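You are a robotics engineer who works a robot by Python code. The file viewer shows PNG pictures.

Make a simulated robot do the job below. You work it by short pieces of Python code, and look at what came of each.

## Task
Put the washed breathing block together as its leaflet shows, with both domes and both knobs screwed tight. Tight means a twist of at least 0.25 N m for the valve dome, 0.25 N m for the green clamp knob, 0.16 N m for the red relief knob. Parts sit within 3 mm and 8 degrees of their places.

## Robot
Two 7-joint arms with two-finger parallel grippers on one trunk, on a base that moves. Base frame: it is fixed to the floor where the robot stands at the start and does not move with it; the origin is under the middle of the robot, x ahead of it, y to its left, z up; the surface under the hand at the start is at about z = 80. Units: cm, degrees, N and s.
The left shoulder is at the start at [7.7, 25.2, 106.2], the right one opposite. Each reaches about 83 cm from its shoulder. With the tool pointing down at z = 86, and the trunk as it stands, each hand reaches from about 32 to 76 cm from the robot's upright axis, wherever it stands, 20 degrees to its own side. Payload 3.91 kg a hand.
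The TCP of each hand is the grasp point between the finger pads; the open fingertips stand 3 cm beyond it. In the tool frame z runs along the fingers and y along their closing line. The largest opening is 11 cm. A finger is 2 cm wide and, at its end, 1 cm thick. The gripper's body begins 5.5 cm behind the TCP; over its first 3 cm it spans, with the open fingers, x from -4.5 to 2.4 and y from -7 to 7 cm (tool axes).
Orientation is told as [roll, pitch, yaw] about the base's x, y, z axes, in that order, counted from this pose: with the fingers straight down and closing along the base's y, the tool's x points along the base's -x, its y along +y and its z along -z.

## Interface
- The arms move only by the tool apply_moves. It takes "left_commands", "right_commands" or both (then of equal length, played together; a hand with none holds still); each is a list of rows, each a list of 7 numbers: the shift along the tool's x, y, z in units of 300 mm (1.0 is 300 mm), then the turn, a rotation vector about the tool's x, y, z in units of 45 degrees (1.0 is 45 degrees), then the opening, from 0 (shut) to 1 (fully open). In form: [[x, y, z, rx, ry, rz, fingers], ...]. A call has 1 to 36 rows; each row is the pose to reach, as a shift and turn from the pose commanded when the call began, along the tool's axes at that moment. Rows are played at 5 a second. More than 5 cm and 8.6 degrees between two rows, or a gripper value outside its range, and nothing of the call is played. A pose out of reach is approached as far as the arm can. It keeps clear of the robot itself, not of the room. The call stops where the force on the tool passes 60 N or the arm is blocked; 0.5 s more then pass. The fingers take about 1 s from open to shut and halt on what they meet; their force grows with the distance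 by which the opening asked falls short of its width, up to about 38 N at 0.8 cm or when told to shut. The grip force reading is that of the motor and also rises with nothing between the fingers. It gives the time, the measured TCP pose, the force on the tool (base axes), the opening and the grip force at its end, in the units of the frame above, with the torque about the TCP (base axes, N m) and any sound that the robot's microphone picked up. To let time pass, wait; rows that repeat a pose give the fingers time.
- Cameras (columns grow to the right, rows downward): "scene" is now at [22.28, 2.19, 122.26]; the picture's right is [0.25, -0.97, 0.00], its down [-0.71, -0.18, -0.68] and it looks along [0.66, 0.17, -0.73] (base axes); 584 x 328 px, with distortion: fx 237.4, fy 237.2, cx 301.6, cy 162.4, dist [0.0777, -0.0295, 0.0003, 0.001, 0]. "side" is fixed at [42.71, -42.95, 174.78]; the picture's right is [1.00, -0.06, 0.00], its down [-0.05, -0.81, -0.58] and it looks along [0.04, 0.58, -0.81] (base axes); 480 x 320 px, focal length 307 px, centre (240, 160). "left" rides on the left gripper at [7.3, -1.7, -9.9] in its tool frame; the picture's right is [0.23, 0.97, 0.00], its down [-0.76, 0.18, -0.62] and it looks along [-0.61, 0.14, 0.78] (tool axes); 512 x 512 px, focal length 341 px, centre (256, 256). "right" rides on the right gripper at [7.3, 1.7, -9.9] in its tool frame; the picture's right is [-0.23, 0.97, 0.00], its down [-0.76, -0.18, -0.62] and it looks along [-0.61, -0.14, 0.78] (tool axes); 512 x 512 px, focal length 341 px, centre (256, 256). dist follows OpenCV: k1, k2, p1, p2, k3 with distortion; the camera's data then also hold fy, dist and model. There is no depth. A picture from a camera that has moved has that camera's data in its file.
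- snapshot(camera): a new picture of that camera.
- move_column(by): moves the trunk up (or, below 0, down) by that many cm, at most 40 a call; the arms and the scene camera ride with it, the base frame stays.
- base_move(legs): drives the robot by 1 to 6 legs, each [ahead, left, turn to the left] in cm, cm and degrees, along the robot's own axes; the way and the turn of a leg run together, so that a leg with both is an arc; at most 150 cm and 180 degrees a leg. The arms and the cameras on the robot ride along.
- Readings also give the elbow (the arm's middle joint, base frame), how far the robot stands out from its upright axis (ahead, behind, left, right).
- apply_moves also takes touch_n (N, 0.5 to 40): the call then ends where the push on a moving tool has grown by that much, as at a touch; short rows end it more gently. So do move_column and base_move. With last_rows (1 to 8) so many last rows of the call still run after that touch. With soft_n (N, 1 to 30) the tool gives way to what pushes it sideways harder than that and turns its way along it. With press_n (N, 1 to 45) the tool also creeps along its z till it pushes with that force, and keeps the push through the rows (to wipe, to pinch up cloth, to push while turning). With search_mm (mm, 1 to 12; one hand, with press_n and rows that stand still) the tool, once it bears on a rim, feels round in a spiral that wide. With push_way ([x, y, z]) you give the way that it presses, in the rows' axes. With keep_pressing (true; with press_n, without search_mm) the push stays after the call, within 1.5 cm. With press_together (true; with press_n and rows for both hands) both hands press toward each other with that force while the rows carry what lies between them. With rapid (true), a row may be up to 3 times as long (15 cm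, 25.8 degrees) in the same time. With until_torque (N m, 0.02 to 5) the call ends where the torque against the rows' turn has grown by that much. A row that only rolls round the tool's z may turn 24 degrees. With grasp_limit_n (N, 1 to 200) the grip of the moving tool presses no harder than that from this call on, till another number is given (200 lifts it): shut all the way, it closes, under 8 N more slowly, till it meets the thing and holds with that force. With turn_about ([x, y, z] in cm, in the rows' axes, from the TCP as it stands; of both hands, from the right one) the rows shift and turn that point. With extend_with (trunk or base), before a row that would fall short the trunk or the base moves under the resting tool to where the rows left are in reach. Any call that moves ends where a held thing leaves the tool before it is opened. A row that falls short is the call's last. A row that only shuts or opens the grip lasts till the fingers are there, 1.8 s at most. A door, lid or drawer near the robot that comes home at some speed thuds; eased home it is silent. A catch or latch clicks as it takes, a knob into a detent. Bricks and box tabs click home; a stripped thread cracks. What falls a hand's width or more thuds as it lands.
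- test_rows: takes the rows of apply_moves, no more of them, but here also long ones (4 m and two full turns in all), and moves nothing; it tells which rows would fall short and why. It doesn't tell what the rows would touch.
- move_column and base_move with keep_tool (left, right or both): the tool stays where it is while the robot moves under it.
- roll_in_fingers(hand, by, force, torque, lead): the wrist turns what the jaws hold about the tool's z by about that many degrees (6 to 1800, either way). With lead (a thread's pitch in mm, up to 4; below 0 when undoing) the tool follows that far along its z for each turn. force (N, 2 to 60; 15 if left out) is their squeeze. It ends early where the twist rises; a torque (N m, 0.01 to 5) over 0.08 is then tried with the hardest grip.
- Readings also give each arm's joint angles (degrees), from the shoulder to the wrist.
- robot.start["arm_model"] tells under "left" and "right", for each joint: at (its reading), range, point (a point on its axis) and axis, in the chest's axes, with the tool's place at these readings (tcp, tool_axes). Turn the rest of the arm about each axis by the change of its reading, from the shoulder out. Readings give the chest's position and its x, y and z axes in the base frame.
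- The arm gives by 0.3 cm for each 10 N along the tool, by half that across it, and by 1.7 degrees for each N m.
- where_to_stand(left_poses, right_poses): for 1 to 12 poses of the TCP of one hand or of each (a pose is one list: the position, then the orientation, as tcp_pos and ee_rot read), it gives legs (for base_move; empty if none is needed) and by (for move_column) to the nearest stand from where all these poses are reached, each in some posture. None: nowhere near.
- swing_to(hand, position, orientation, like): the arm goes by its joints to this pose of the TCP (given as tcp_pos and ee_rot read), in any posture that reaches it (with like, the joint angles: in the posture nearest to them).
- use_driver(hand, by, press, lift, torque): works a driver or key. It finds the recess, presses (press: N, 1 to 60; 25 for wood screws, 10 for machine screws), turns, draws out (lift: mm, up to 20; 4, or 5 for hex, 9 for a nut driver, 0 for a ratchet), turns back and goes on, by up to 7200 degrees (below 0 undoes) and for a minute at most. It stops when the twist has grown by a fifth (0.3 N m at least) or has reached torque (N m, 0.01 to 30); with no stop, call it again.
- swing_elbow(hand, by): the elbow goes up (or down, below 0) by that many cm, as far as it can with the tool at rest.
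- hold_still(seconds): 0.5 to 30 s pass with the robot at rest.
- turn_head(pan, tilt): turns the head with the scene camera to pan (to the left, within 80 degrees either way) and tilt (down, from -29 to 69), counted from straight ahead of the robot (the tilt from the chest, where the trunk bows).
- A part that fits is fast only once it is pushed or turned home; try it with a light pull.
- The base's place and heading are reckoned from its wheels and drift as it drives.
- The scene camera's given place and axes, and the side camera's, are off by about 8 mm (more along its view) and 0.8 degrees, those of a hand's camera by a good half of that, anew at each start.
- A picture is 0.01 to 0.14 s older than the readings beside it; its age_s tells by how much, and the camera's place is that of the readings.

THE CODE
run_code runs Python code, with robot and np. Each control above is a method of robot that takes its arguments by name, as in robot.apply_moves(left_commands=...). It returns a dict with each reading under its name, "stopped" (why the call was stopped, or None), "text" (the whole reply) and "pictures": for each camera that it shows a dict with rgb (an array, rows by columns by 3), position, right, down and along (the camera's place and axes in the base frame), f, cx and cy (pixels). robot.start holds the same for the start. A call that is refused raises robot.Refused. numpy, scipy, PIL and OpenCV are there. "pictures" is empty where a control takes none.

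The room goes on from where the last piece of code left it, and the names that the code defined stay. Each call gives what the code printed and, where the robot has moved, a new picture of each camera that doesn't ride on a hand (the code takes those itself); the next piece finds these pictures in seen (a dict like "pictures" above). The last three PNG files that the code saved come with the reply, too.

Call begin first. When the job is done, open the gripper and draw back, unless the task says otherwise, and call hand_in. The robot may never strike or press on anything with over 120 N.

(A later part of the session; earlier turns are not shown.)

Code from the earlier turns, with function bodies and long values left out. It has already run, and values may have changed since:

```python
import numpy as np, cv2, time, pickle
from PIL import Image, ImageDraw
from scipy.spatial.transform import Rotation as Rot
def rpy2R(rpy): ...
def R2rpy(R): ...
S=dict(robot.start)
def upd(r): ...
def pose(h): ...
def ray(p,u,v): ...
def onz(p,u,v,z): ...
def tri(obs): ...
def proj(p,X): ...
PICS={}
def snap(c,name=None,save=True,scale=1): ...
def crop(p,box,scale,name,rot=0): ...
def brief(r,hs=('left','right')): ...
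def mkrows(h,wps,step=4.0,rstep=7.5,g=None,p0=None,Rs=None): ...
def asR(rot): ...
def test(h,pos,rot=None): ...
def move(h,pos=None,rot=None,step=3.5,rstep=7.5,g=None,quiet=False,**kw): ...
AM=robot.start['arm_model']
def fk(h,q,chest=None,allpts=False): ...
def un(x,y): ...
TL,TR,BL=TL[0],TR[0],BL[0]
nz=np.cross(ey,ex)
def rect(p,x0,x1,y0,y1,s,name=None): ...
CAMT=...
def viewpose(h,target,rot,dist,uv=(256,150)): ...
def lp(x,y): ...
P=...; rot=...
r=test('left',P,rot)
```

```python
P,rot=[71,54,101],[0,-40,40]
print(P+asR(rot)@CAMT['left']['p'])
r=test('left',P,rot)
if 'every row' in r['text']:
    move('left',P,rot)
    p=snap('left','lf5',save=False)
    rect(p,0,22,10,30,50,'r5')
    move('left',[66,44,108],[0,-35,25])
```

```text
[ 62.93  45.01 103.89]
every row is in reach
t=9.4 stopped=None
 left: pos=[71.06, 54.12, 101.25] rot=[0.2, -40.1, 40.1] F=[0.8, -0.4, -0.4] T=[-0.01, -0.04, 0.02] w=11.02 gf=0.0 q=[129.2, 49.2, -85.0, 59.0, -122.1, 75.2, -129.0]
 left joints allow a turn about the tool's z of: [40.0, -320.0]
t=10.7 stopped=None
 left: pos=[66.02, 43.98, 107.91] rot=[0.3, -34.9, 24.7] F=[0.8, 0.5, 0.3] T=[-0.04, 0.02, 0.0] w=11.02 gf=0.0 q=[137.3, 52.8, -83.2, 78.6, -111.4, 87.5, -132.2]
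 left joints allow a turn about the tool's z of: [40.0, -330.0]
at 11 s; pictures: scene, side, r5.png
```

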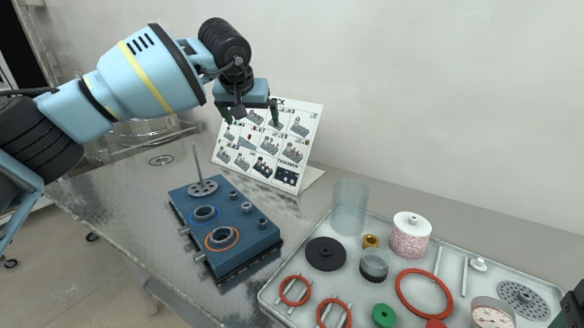

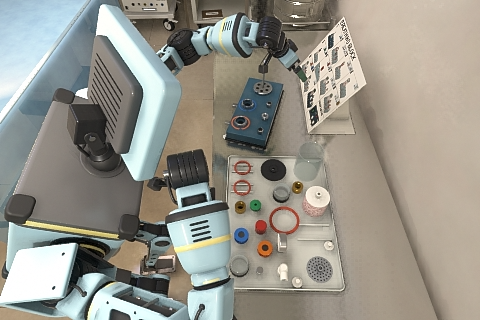

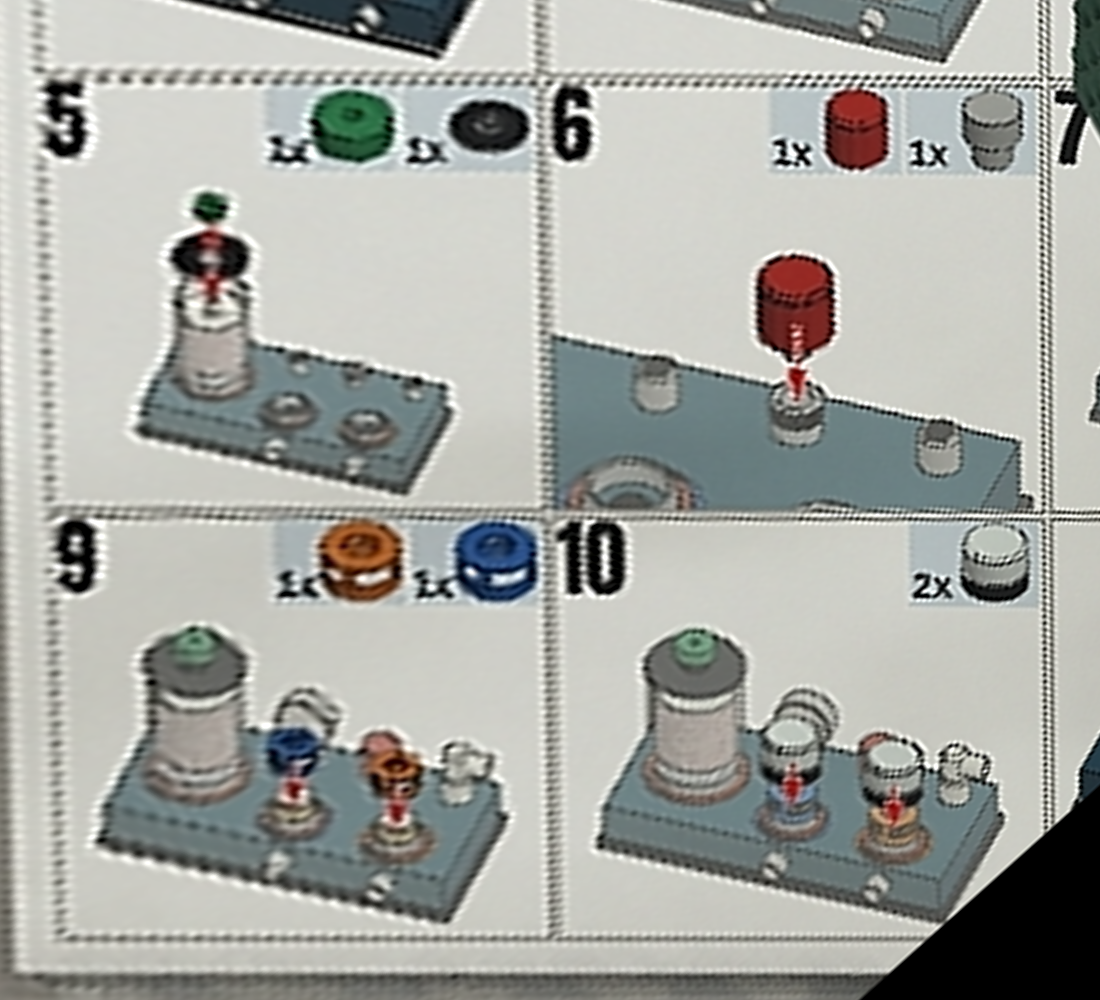

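```python
move('left',[52,40,112],[0,-10,20])
move('right',[58,-8,104],[0,0,0])
p=snap('right','tr1',save=False);crop(p,(0,0,512,330),2.5,'tr1',rot=180)
move('right',[70,-8,102],[0,0,0])
p=snap('right','tr2',save=False);crop(p,(0,0,512,330),2.5,'tr2',rot=180)
move('right',[58,10,104],[0,0,20])
p=snap('right','tr3',save=False);crop(p,(0,0,512,330),2.5,'tr3',rot=180)
```

```text
t=12.1 stopped=None
 left: pos=[52.09, 39.96, 112.0] rot=[-0.3, -10.2, 20.0] F=[-0.3, 0.3, -0.3] T=[0.03, -0.02, -0.01] w=11.02 gf=0.0 q=[148.5, 58.0, -83.1, 88.6, -84.2, 112.8, -128.6]
 left joints allow a turn about the tool's z of: [40.0, -300.0]
t=13.9 stopped=None
 right: pos=[58.09, -7.86, 104.1] rot=[-0.1, 0.1, 0.0] F=[-0.5, 0.4, 0.5] T=[-0.01, -0.01, 0.0] w=10.99 gf=0.1 q=[139.7, 15.4, -88.6, 70.0, -75.9, 101.4, -123.8]
 right joints allow a turn about the tool's z of: [320.0, -50.0]
t=15.3 stopped=None
 right: pos=[67.88, -8.09, 102.26] rot=[0.0, -0.1, 0.0] F=[0.0, 1.0, -0.1] T=[0.03, 0.02, -0.03] w=10.99 gf=0.1 q=[136.5, -9.0, -92.1, 13.3, -82.4, 102.7, -157.1]
 right hand out of reach, approached as far as the arm can: row 4 (row 4: the arm is stretched; short by 2.3 cm and 0.0 degrees)
 right joints allow a turn about the tool's z of: [20.0, -10.0]
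t=16.6 stopped=None
 right: pos=[61.58, 3.07, 103.28] rot=[-0.2, -0.3, 12.4] F=[0.2, -0.6, -0.8] T=[0.01, 0.05, 0.02] w=10.99 gf=0.1 q=[138.4, -9.8, -88.6, 35.2, -79.8, 102.0, -146.1]
 right hand out of reach, approached as far as the arm can: row 4 (row 4: the arm would meet the robot's body; short by 1.2 cm and 1.0 degrees)
 right joints allow a turn about the tool's z of: [40.0, -20.0]
at 17 s; pictures: scene, side, tr1.png, tr2.png, tr3.png
```

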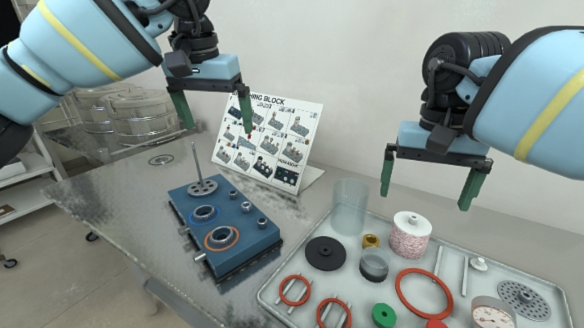

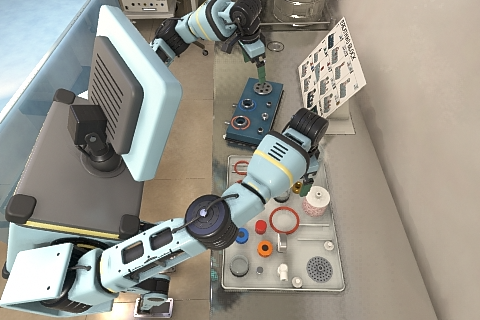

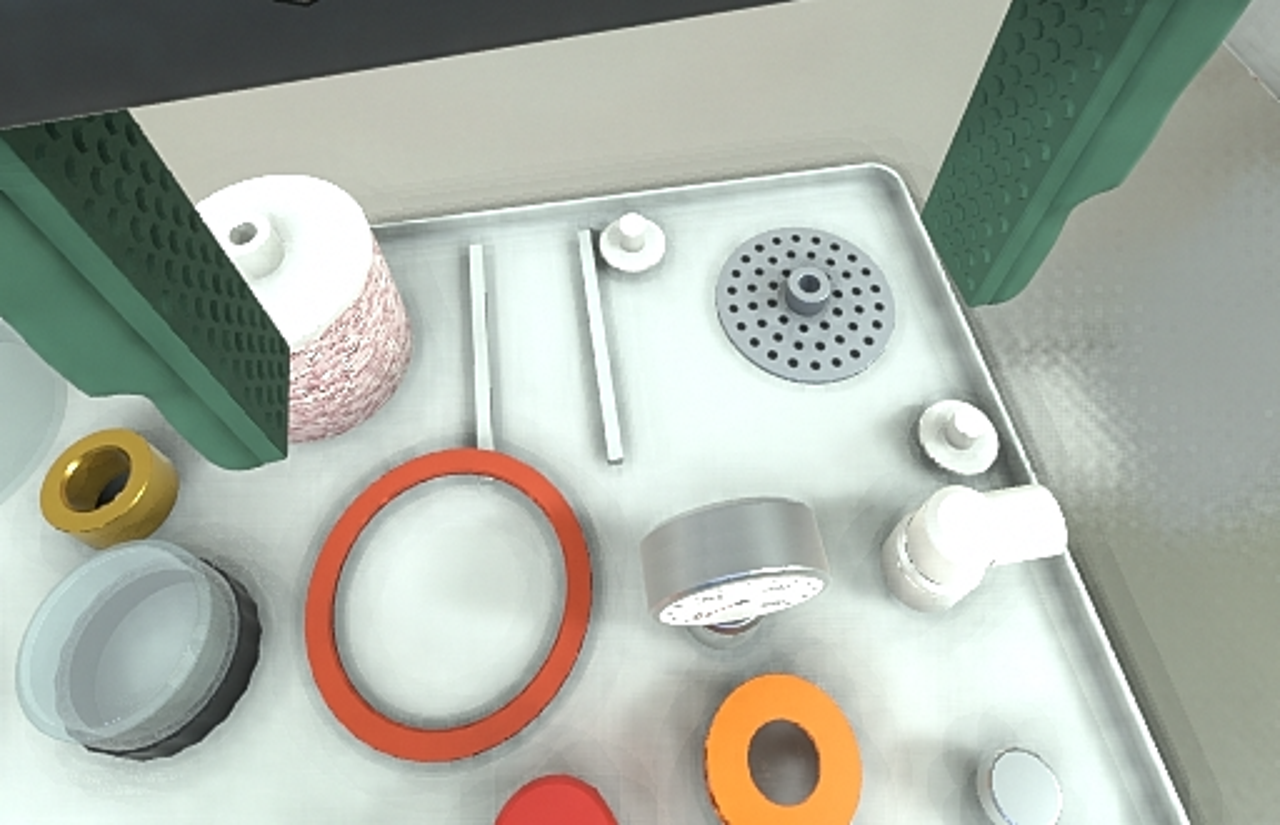

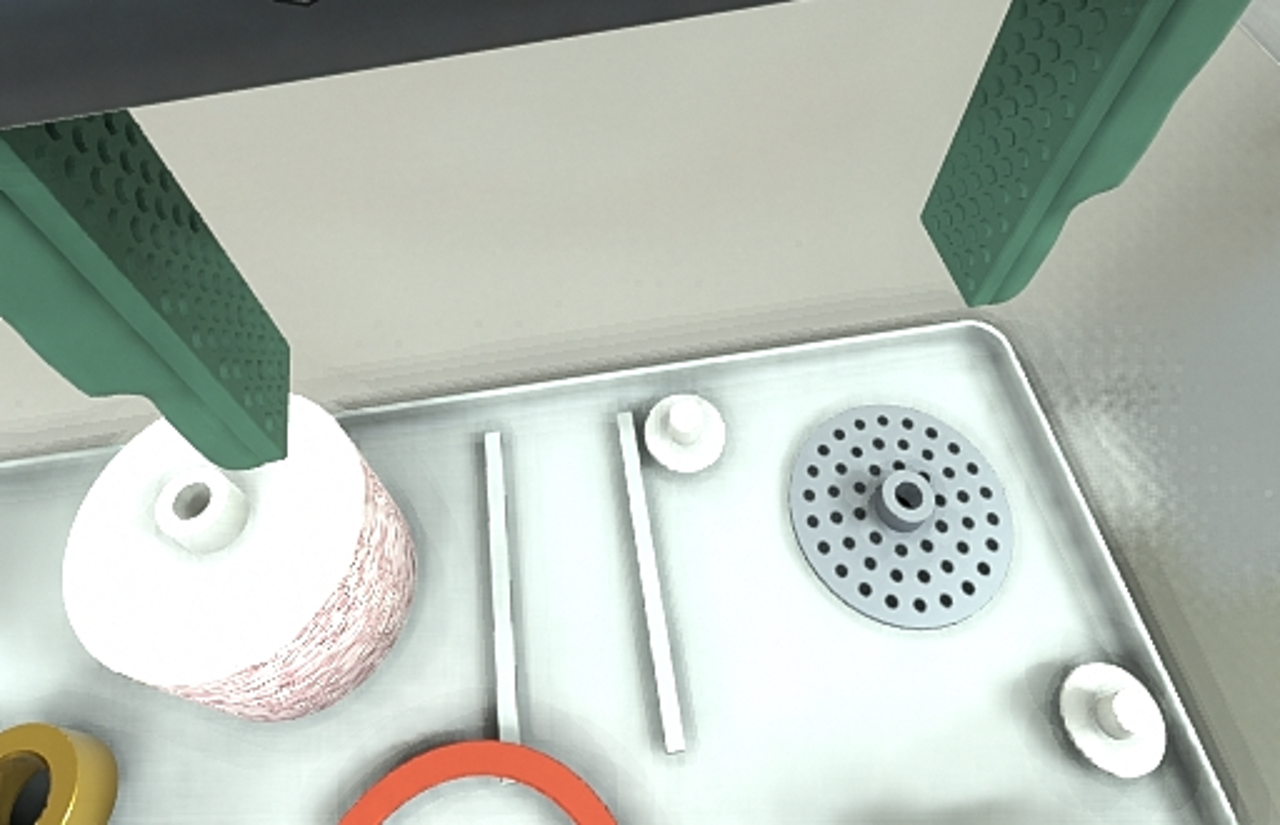

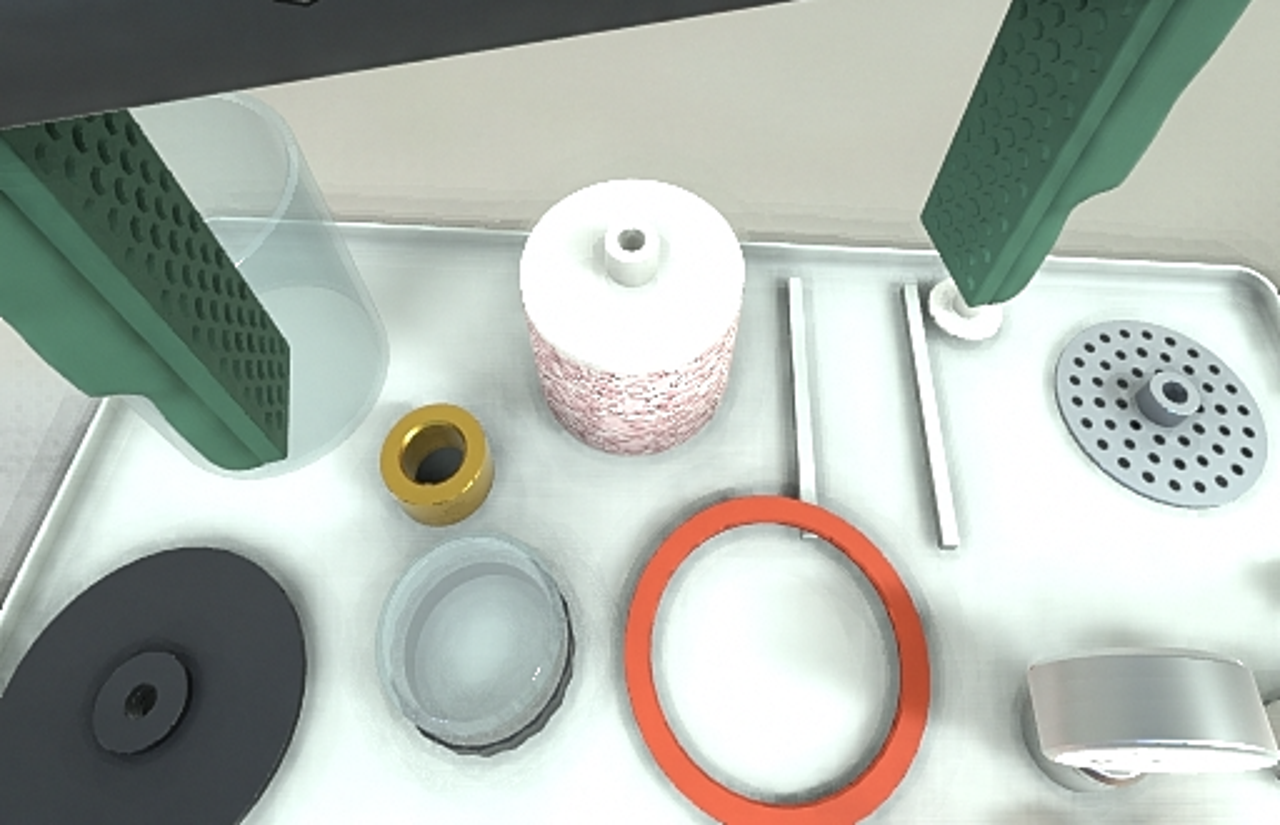

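```python
move('right',[45,-20,110],[0,0,0])
upd(robot.turn_head(pan=0,tilt=69)); a=snap('scene','fl0',scale=2)
upd(robot.turn_head(pan=60,tilt=69)); b=snap('scene','fl1',scale=2)
print(S['stands out'])
r=robot.where_to_stand(right_poses=[[58,58,115,0,0,50],[70,-14,84,0,0,-20],[73,-8,84,0,0,-20],[47,21,84,0,0,0],[47,12,84,0,0,0],[48,40,88,0,0,30],[45,-14,86,0,0,-30],[70,19,112,0,0,0]])
print(r['text'])
```

```text
t=18.9 stopped=None
 right: pos=[44.68, -19.99, 110.0] rot=[0.2, 0.1, -0.2] F=[-0.3, -0.6, -0.1] T=[0.02, -0.01, -0.02] w=10.99 gf=0.1 q=[148.2, 42.8, -81.9, 104.6, -63.8, 108.9, -112.2]
 right joints allow a turn about the tool's z of: [290.0, -60.0]
[55.8, 31.2, 58.7, 52.5]
legs: [[7.5, 30.0, 0.0], [0.0, 0.0, 30.0]]
by: 10.0
at 22 s; pictures: scene, side, fl0.png, fl1.png
```

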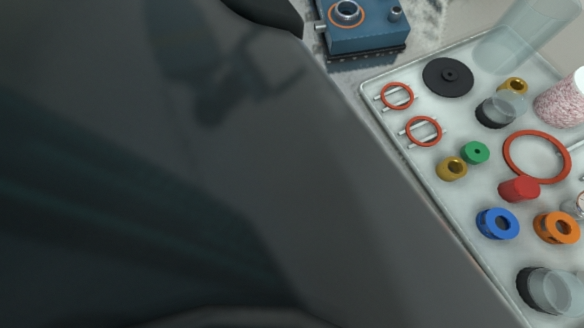

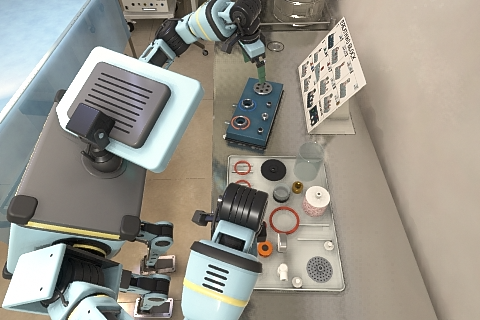

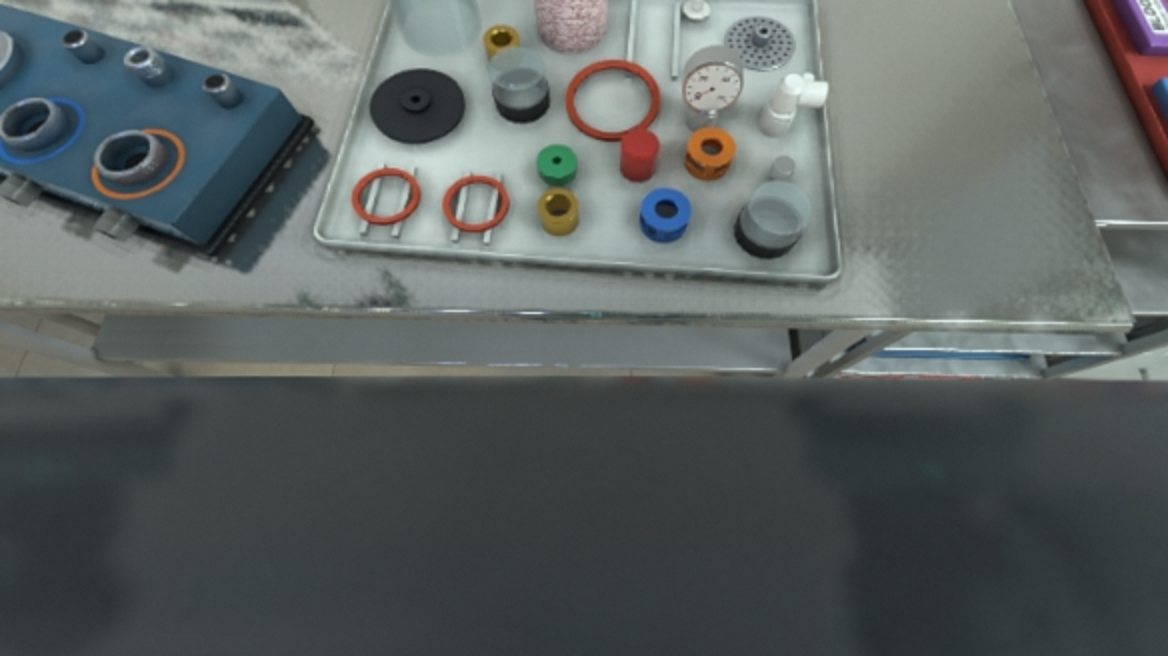

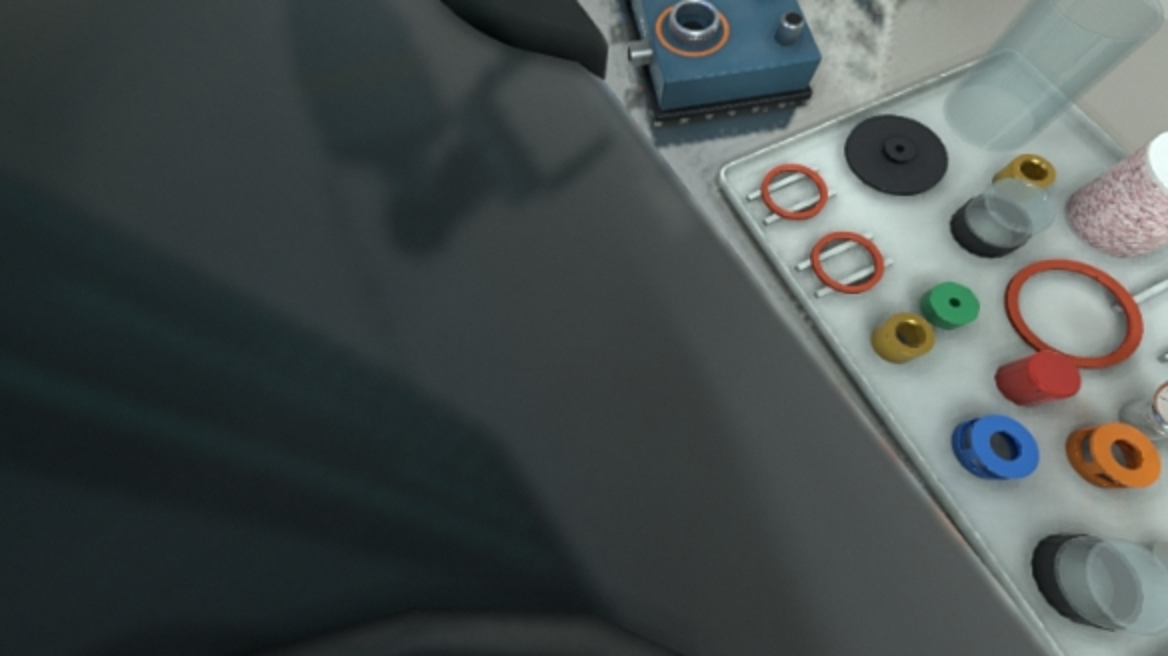

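```python
q=PICS['sd1']
for z in(5,15,25):
    print(z,onz(q,350/2,530/2,z),onz(q,320/2,480/2,z))
upd(robot.turn_head(pan=15,tilt=45))
move('right',[38,-25,104],[0,25,0])
p=snap('right','fl2',save=False);crop(p,(0,0,512,330),2,'fl2',rot=180)
move('left',[42,40,108],[0,10,20])
p=snap('left','fl3',save=False);crop(p,(0,0,512,330),2,'fl3',rot=180)
```

```text
5 [10.45  9.76  5.  ] [ 1.03 24.5   5.  ]
15 [12.35  6.65 15.  ] [ 3.49 20.53 15.  ]
25 [14.25  3.55 25.  ] [ 5.94 16.55 25.  ]
t=24.8 stopped=None
 right: pos=[38.04, -25.15, 104.09] rot=[0.2, 25.0, 0.1] F=[0.0, 0.0, -0.4] T=[0.01, 0.01, -0.01] w=10.99 gf=0.2 q=[144.9, 52.5, -90.9, 110.8, -47.7, 112.0, -113.3]
 right joints allow a turn about the tool's z of: [300.0, -60.0]
t=26.0 stopped=None
 left: pos=[41.82, 40.02, 108.06] rot=[-0.2, 10.1, 19.9] F=[0.9, 0.5, -0.2] T=[0.04, 0.0, 0.01] w=11.02 gf=0.1 q=[161.6, 68.1, -103.6, 100.8, -61.8, 115.4, -122.2]
 left joints allow a turn about the tool's z of: [50.0, -290.0]
at 26 s; pictures: scene, side, fl2.png, fl3.png
```

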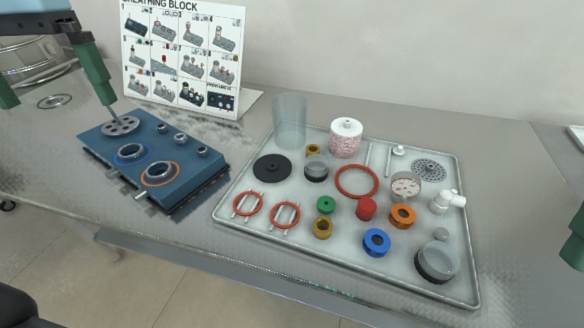

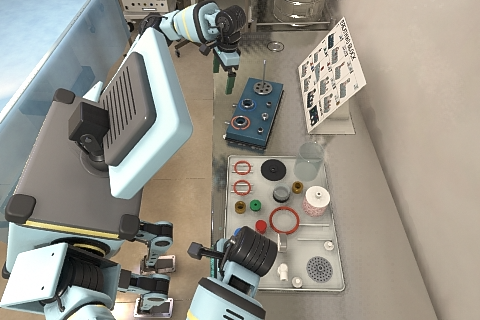

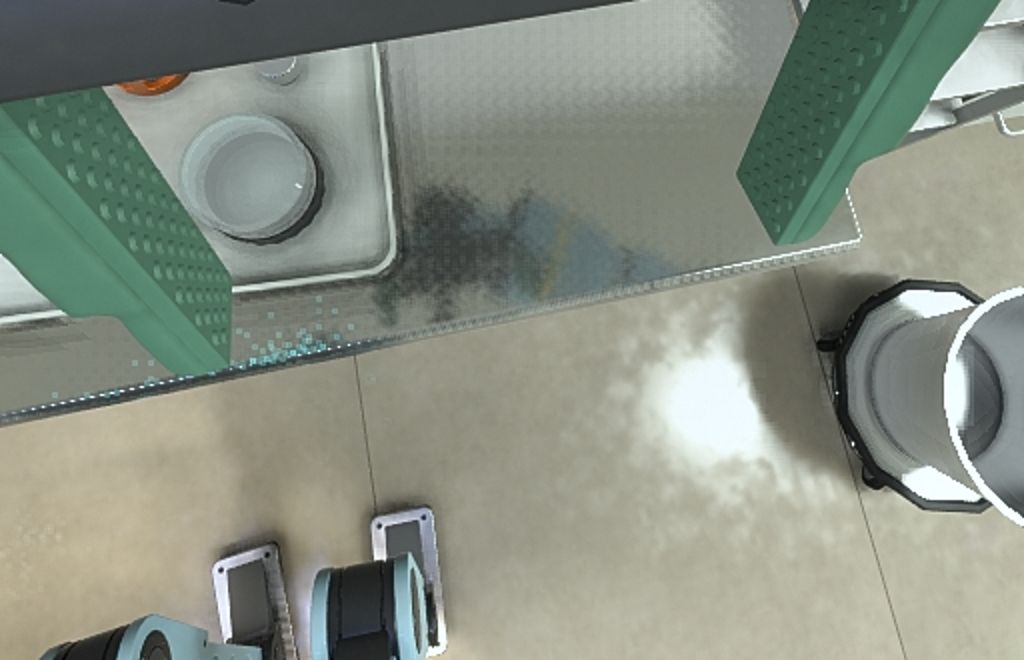

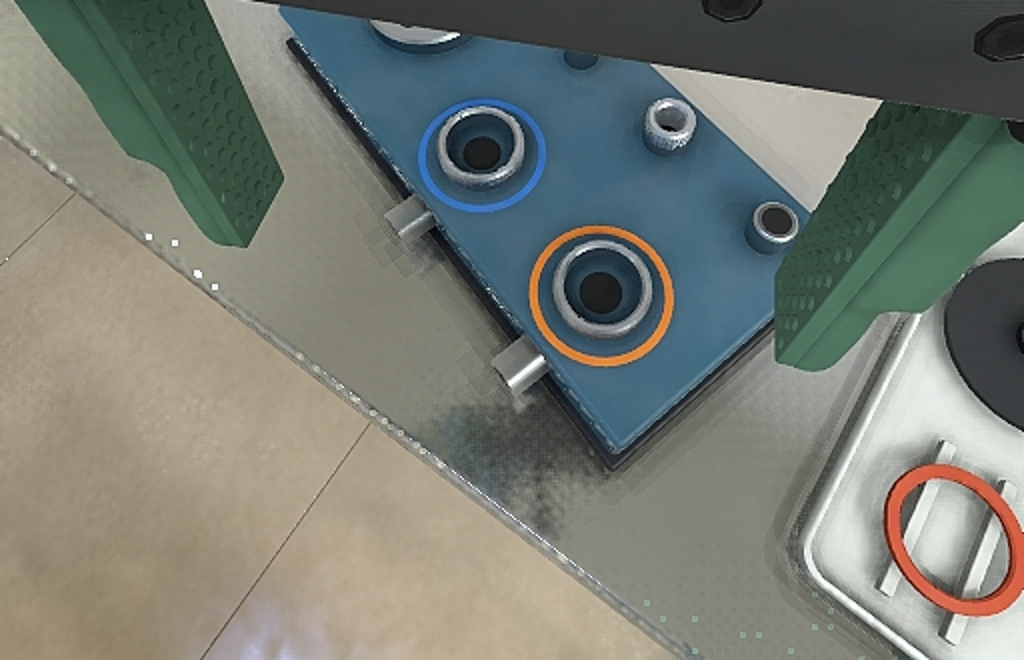

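```python
move('left',[40,30,112],[0,-10,0])
move('right',[40,-22,112],[0,-10,0])
upd(robot.turn_head(pan=80,tilt=35)); a=snap('scene','fl0',scale=2)
print(a['position'])
```

```text
t=27.2 stopped=None
 left: pos=[39.77, 30.19, 112.05] rot=[0.3, -10.3, 0.3] F=[-0.2, 0.4, 0.3] T=[0.03, -0.01, -0.02] w=11.02 gf=0.0 q=[159.1, 63.0, -85.9, 118.1, -65.6, 108.6, -120.4]
 left joints allow a turn about the tool's z of: [50.0, -290.0]
t=28.6 stopped=None
 right: pos=[39.99, -22.13, 111.98] rot=[0.1, -9.9, -0.1] F=[0.1, 0.6, -0.5] T=[0.02, 0.0, 0.03] w=10.99 gf=0.0 q=[156.3, 51.0, -82.6, 118.2, -63.5, 104.9, -108.2]
 right joints allow a turn about the tool's z of: [280.0, -60.0]
[ 15.56   9.51 124.13]
at 30 s; pictures: scene, side, fl0.png
```

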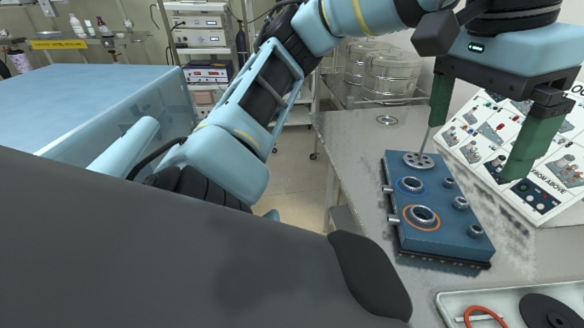

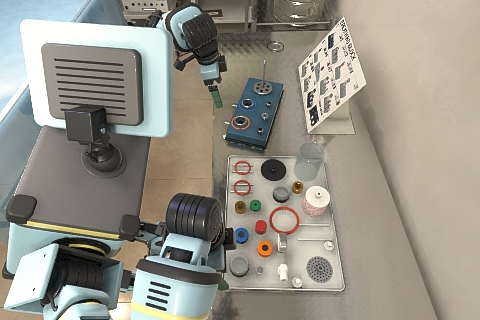

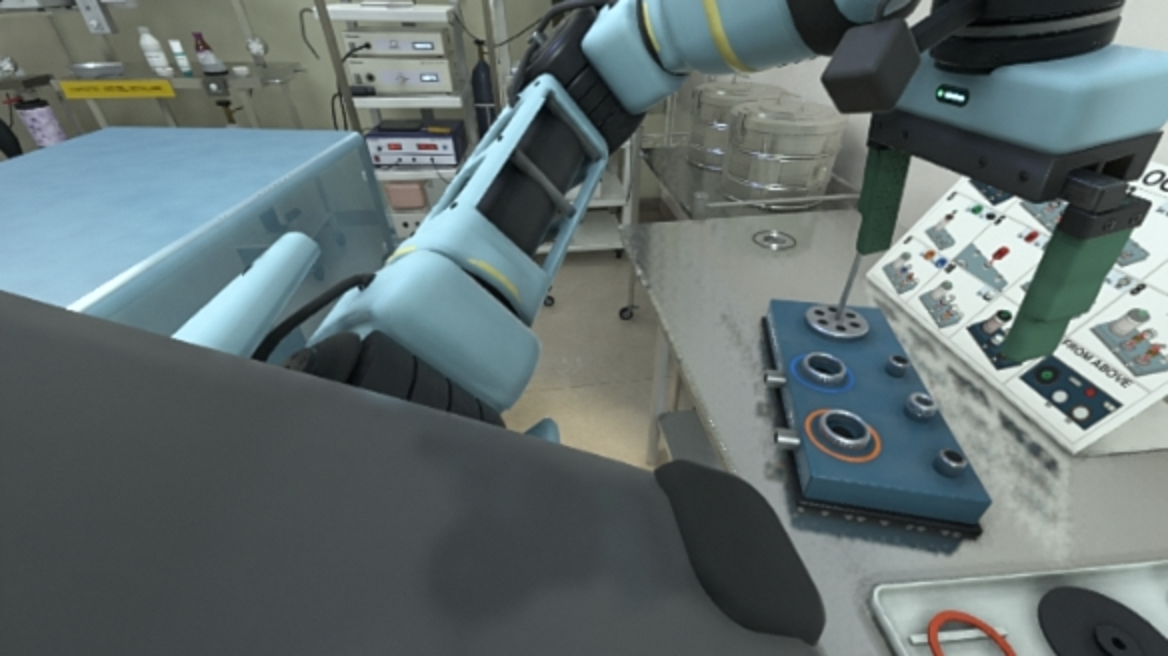

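```python
upd(robot.turn_head(pan=15,tilt=45))
r=upd(robot.move_column(by=10)); print(r['text'])
from scipy.optimize import least_squares
def ik(h,P,R,q0=None,chest=None,w=0.02):
    lo,hi=np.array(AM[h]['range']).T
    q0=np.clip(np.array(S[h+'_joint angles'] if q0 is None else q0,float),lo+.1,hi-.1)
    def f(q):
        p,r=fk(h,q,chest)
        return np.r_[p-P,np.degrees(Rot.from_matrix(r.T@R).as_rotvec())*0.5,w*(q-q0)*0.1]
    s=least_squares(f,q0,bounds=(lo,hi),max_nfev=60)
    return s.x,np.linalg.norm(s.fun[:6])
cp0=np.array(S['chest position']);ca0=np.array(S['chest axes']).T
def chest_at(x,y,th):
    Rz=Rot.from_euler('z',th,degrees=True).as_matrix()
    return Rz@cp0+np.array([x,y,0]),Rz@ca0
T={'rodhi':[58,58,116],'rodlo':[58,58,88],'strainer':[70,-14,84],'strainhi':[70,-14,100],'disc':[73,-8,84],'ring1':[47,21,84],'ring1hi':[47,21,104],'orange':[48,40,88],'orangehi':[48,40,104],'dome':[45,-14,86],'glasshi':[70,19,114]}
for st in [(7.5,30,30),(8,27,30),(9,28,22),(8,28,35)]:
    ch=chest_at(*st);sh=ch[0]+ch[1]@np.array([2,-25.2,0]);print(st,'shoulder',sh)
    print({k:round(float(np.linalg.norm(np.array(v)+[0,0,19]-sh)),1) for k,v in T.items()})
```

```text
clock: 34.0
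left_tcp_pos: [40.07, 30.11, 121.81]
left_ee_rot: [0.1, -10.4, -0.1]
left_wrist_force: [-0.2, 0.0, 1.3]
left_ft_torque: [0.01, 0.0, -0.01]
left_gripper_width: 11.02
left_grip_force: 0.1
left_joint angles: [135.3, 59.6, -68.8, 114.6, -71.0, 115.0, -119.8]
left_elbow: [23.45, 52.43, 124.34]
right_tcp_pos: [39.98, -22.09, 121.78]
right_ee_rot: [-0.2, -9.8, 0.0]
right_wrist_force: [-0.5, -0.4, -0.6]
right_ft_torque: [0.0, 0.03, -0.05]
right_gripper_width: 10.99
right_grip_force: 0.0
right_joint angles: [132.2, 46.8, -65.0, 115.1, -70.5, 115.3, -106.1]
right_elbow: [28.87, -47.54, 125.09]
trunk travel left (down, up): [-42.5, 8.9]
robot x, y, heading: [-0.03, 0.08, 0.2]
stands out: [43.4, 28.0, 59.9, 55.0]
chest position: [3.92, 0.01, 117.22]
chest axes: [[0.9118, 0.0, -0.4107], [0.0, 1.0, 0.0], [0.4107, 0.0, 0.9118]]
head pan, tilt: [15.0, 45.0]
(7.5, 30, 30) shoulder [ 25.07  11.06 116.4 ]
{'rodhi': 60.3, 'rodlo': 58.1, 'strainer': 53.2, 'strainhi': 51.5, 'disc': 53.3, 'ring1': 27.6, 'ring1hi': 25.0, 'orange': 38.1, 'orangehi': 37.5, 'dome': 34.0, 'glasshi': 48.6}
(8, 27, 30) shoulder [ 25.57   8.06 116.4 ]
{'rodhi': 62.4, 'rodlo': 60.3, 'strainer': 51.4, 'strainhi': 49.7, 'disc': 51.8, 'ring1': 28.4, 'ring1hi': 25.9, 'orange': 40.1, 'orangehi': 39.6, 'dome': 31.5, 'glasshi': 48.7}
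(9, 28, 22) shoulder [ 23.76   6.8  116.4 ]
{'rodhi': 64.3, 'rodlo': 62.3, 'strainer': 52.4, 'strainhi': 50.8, 'disc': 53.1, 'ring1': 30.4, 'ring1hi': 28.0, 'orange': 42.2, 'orangehi': 41.6, 'dome': 31.8, 'glasshi': 50.6}
(8, 28, 35) shoulder [ 27.15  10.66 116.4 ]
{'rodhi': 59.5, 'rodlo': 57.3, 'strainer': 51.2, 'strainhi': 49.5, 'disc': 51.3, 'ring1': 26.1, 'ring1hi': 23.3, 'orange': 37.2, 'orangehi': 36.6, 'dome': 32.5, 'glasshi': 46.7}
at 34 s; pictures: scene, side
```

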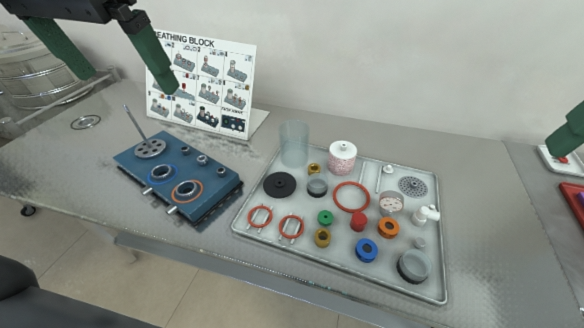

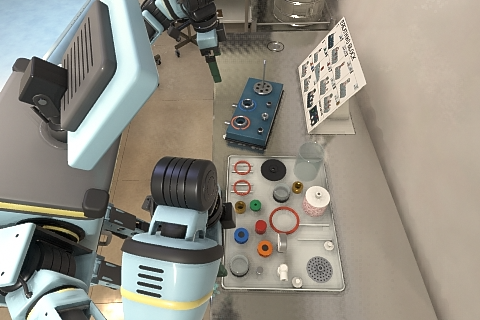

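```python
r=upd(robot.base_move(legs=[[6,34,0],[0,0,30]])); print(r['text'])
upd(robot.turn_head(pan=-25,tilt=55))
```

```text
clock: 39.1
left_tcp_pos: [25.29, 79.93, 121.96]
left_ee_rot: [0.2, -10.1, 30.3]
left_wrist_force: [-0.6, 0.0, 0.9]
left_ft_torque: [0.01, -0.04, 0.02]
left_gripper_width: 11.02
left_grip_force: 0.1
left_joint angles: [135.3, 59.5, -68.8, 114.5, -70.8, 115.1, -119.7]
left_elbow: [-0.13, 91.14, 124.21]
right_tcp_pos: [51.54, 35.02, 121.82]
right_ee_rot: [-0.4, -10.0, 30.4]
right_wrist_force: [0.3, 0.6, 0.3]
right_ft_torque: [-0.02, 0.04, -0.03]
right_gripper_width: 10.99
right_grip_force: 0.2
right_joint angles: [132.3, 46.7, -65.0, 115.1, -70.5, 115.3, -106.1]
right_elbow: [54.87, 7.69, 125.1]
trunk travel left (down, up): [-42.4, 9.1]
robot x, y, heading: [6.15, 33.31, 30.4]
stands out: [43.4, 28.1, 59.9, 55.0]
chest position: [9.38, 35.71, 117.19]
chest axes: [[0.7869, 0.4608, -0.4105], [-0.5053, 0.863, 0.0002], [0.3543, 0.2072, 0.9119]]
head pan, tilt: [15.0, 45.0]
at 41 s; pictures: scene, side
```

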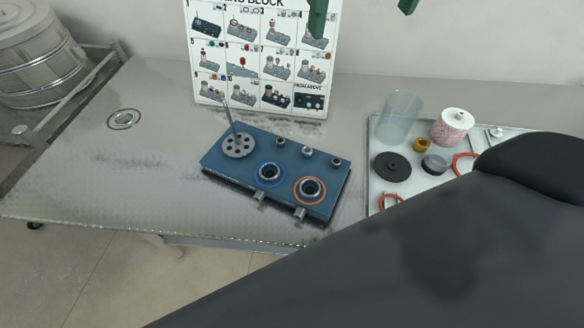

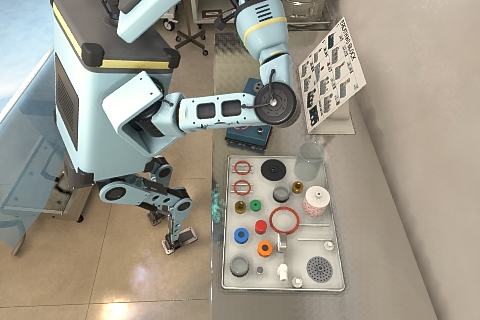

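```python
upd(robot.turn_head(pan=-30,tilt=42))
move('right',[52,38,110],[0,0,30])
p=snap('right','b0',save=False);crop(p,(0,0,512,330),2.5,'b0',rot=180)
for P,rot in [([58,58,116],[0,0,50]),([58,58,88],[0,0,50]),([58,58,88],[0,0,0]),([58,58,88],[0,0,100]),([70,-14,84],[0,0,0]),([47,21,84],[0,0,0]),([47,21,84],[0,0,90]),([47,12,100],[0,0,0]),([45,-14,86],[0,0,0]),([48,40,88],[0,0,-20])]:
    print(P,rot,end=' ');test('right',P,rot)
```

```text
t=42.9 stopped=None
 right: pos=[52.09, 37.72, 109.85] rot=[0.1, 0.0, 30.0] F=[0.2, -0.4, -0.3] T=[-0.02, 0.0, 0.02] w=10.99 gf=0.0 q=[127.8, 47.3, -83.0, 117.3, -73.9, 100.5, -107.6]
 right joints allow a turn about the tool's z of: [290.0, -60.0]
[58, 58, 116] [0, 0, 50] every row is in reach
[58, 58, 88] [0, 0, 50] every row is in reach
[58, 58, 88] [0, 0, 0] every row is in reach
[58, 58, 88] [0, 0, 100] right hand would fall short: row 4 (row 4: joint 7 at its end (1 is at the shoulder); short by 5.9 cm and 14.0 degrees; another posture of the arm reaches the last pose; with extend_with the robot looks for a place from which the rows are in reach)
[70, -14, 84] [0, 0, 0] right hand would fall short: row 7 (row 7: joint 7 at its end (1 is at the shoulder); short by 1.6 cm and 1.0 degrees; another posture of the arm reaches the last pose; with extend_with the robot looks for a place from which the rows are in reach)
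[47, 21, 84] [0, 0, 0] every row is in reach
[47, 21, 84] [0, 0, 90] every row is in reach
[47, 12, 100] [0, 0, 0] right hand would fall short: row 3 (row 3: joint 4 at its end (1 is at the shoulder); short by 7.5 cm and 8.0 degrees; the last pose is in reach with the trunk moved by -10.0 cm; with extend_with the robot looks for a place from which the rows are in reach)
[45, -14, 86] [0, 0, 0] right hand would fall short: row 3, 4 (row 3: joint 4 at its end (1 is at the shoulder); short by 4.8 cm and 3.0 degrees; another posture of the arm reaches the last pose; with extend_with the robot looks for a place from which the rows are in reach)
[48, 40, 88] [0, 0, -20] every row is in reach
at 43 s; pictures: scene, side, b0.png
```

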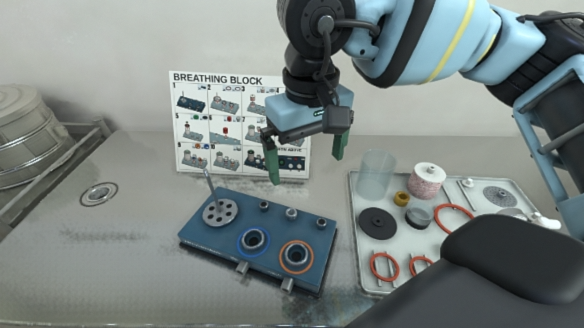

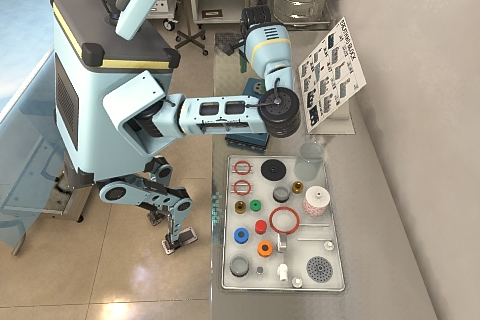

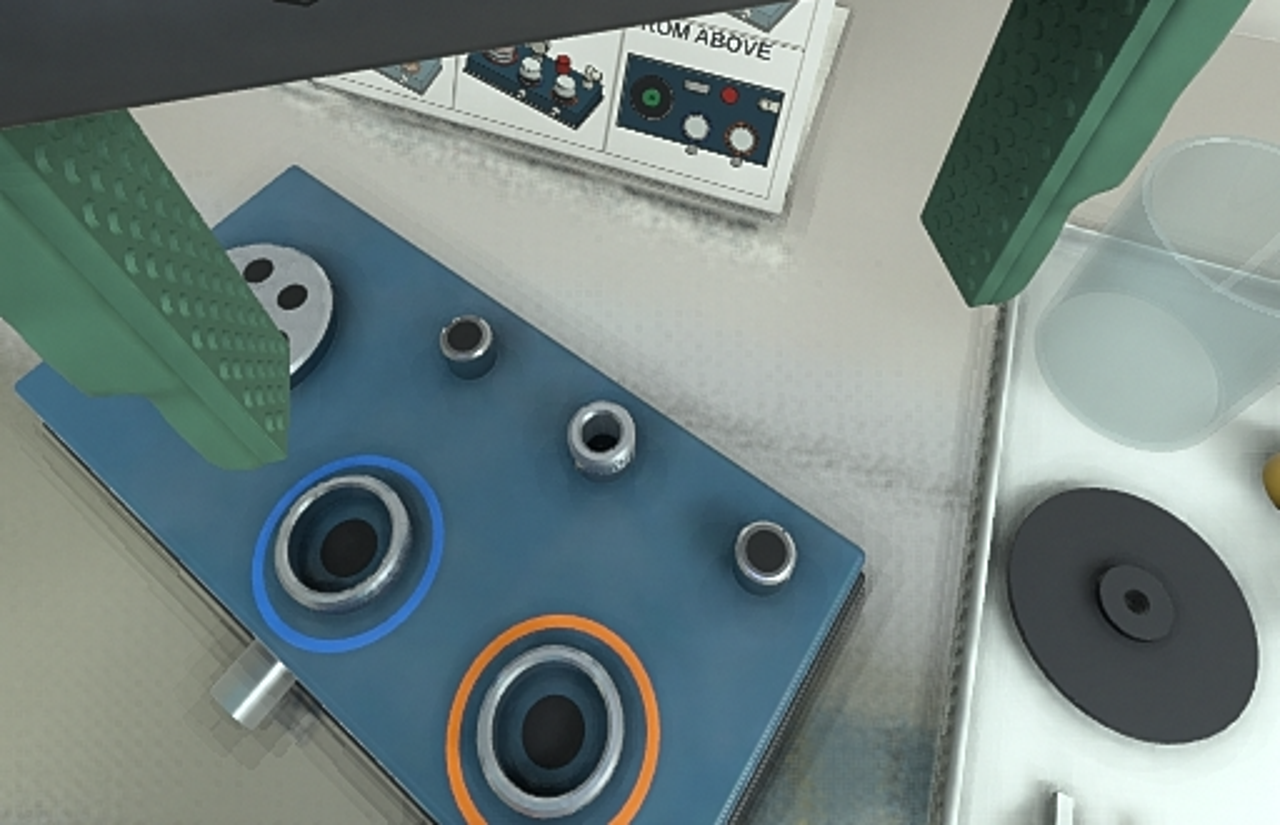

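```python
def handpts(h,w=11):
    pts=[]
    for s in(-1,1):
        for z in np.arange(-5.5,3.01,1.0625):
            for x in(-1,1):
                for y in(w/2,w/2+(1 if z>0 else 2)): pts.append([x,s*y,z])
    for z in(-5.5,-8.5,-11):
        for x in np.linspace(-4.5,2.4,4):
            for y in np.linspace(-7.5,7.5,9): pts.append([x,y,z])
    c=CAMT[h]['p']
    for dx in(-2.5,0,2.5):
        for dy in(-2.5,0,2.5):
            for dz in(-3,1.5): pts.append(c+[dx,dy,dz])
    return np.array(pts)
OBS={'rod':(58,58,0.5,100.5),'glass':(70.5,19,4,93),'cart':(71,4,3.5,90),'gauge':(58,-6,3,89)}
def clear(h,P,rot,w=11):
    X=np.array(P)+handpts(h,w)@asR(rot).T;out={}
    for k,(x,y,r,zt) in OBS.items():
        dr=np.maximum(np.hypot(X[:,0]-x,X[:,1]-y)-r,0);dz=np.maximum(X[:,2]-zt,0)
        out[k]=float(np.min(np.hypot(dr,dz)))
    out['leaf']=float(np.min((X-TL)@nz)) if X[:,1].max()>33 else 99
    k=min(out,key=out.get)
    return k,round(out[k],1),round(float(X[:,2].min()),1)
def pathclear(h,P,rot,w=11):
    P0,Ra=pose(h);rv=Rot.from_matrix(Ra.T@asR(rot)).as_rotvec()
    res=[clear(h,P0+(np.array(P)-P0)*t,Ra@Rot.from_rotvec(rv*t).as_matrix(),w) for t in np.linspace(0,1,15)]
    return min(res,key=lambda r:r[1])[:2]+(min(r[2] for r in res),)
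def reach(h,pos,rot=None):
    rows=mkrows(h,[(pos,asR(rot))],step=6,rstep=15)
    t=robot.test_rows(**{h+'_commands':rows})['text']; return 'every row' in t,t
def safemove(h,P,rot,minc=2.5,minz=89,**kw):
    c=pathclear(h,P,rot,S[h+'_gripper_width'])
    if c[1]<minc or c[2]<minz: print('SKIP clearance',P,rot,c);return False
    ok,t=reach(h,P,rot)
    if not ok: print('SKIP reach',P,rot,t[:130]);return False
    r=move(h,P,rot,quiet=True,**kw); return not r['stopped']
tg=np.array([50,44,84.5]);CAL=[]
views=[([0,0,30],30,(256,140)),([0,0,0],28,(256,140)),([0,0,-30],28,(256,150)),([15,0,-30],30,(240,130)),([0,-20,-10],28,(256,150)),([0,15,10],30,(256,150)),([-15,10,30],30,(256,140)),([0,0,60],28,(256,130)),([0,0,82],27,(256,130)),([0,-15,65],25,(256,130)),([15,-10,55],28,(256,130)),([0,0,55],22,(256,130)),([0,0,45],36,(256,100))]
for i,(rot,d,uv) in enumerate(views):
    P,cam=viewpose('right',tg,rot,d,uv)
    if safemove('right',P,rot):
        robot.hold_still(seconds=0.5); upd(robot.hold_still(seconds=0.5))
        snap('right',f'c{i}',save=False);CAL.append(f'c{i}');print(i,S['right_tcp_pos'],S['right_ee_rot'],S['chest position'])
def montage(names,name,cols=4,box=(0,0,512,300),scale=0.7,rot=180):
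    ims=[Image.fromarray(PICS[n]['rgb']).crop(box).rotate(rot) for n in names]
    w,h=int(ims[0].width*scale),int(ims[0].height*scale)
    M=Image.new('RGB',(w*cols,h*((len(ims)+cols-1)//cols)))
    for i,im in enumerate(ims): M.paste(im.resize((w,h),Image.BICUBIC),(w*(i%cols),h*(i//cols)))
    M.save(name+'.png')
montage(CAL,'m')
```

```text
0 [47.28, 43.23, 103.13] [0.1, 0.0, 30.0] [9.48, 35.88, 116.9]
1 [48.12, 44.33, 100.74] [-0.2, 0.1, 0.1] [9.38, 35.96, 117.36]
2 [47.85, 45.89, 100.78] [0.2, 0.0, -30.2] [9.36, 35.73, 116.99]
3 [46.92, 42.25, 102.82] [14.8, -0.2, -29.9] [9.37, 35.73, 116.99]
4 [42.18, 45.84, 98.86] [0.2, -19.8, -10.2] [9.37, 35.93, 117.52]
5 [51.22, 45.04, 102.55] [0.1, 14.7, 10.1] [9.36, 35.93, 117.52]
6 [47.66, 48.81, 102.34] [-15.0, 10.4, 30.0] [9.39, 35.87, 117.13]
7 [49.08, 42.96, 101.1] [-0.4, 0.0, 60.0] [9.4, 36.06, 116.9]
8 [49.61, 42.95, 100.1] [0.4, -0.4, 82.1] [9.4, 36.06, 116.9]
9 [48.45, 40.27, 97.74] [-0.3, -14.8, 65.1] [9.47, 35.93, 116.72]
10 [50.76, 38.4, 100.36] [15.0, -9.9, 55.2] [9.46, 35.93, 116.72]
11 [50.43, 44.2, 95.29] [0.1, -0.2, 54.9] [9.38, 35.87, 117.27]
12 [48.9, 43.28, 109.41] [-0.1, 0.1, 44.8] [9.29, 35.81, 117.25]
at 73 s; pictures: scene, side, m.png
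```

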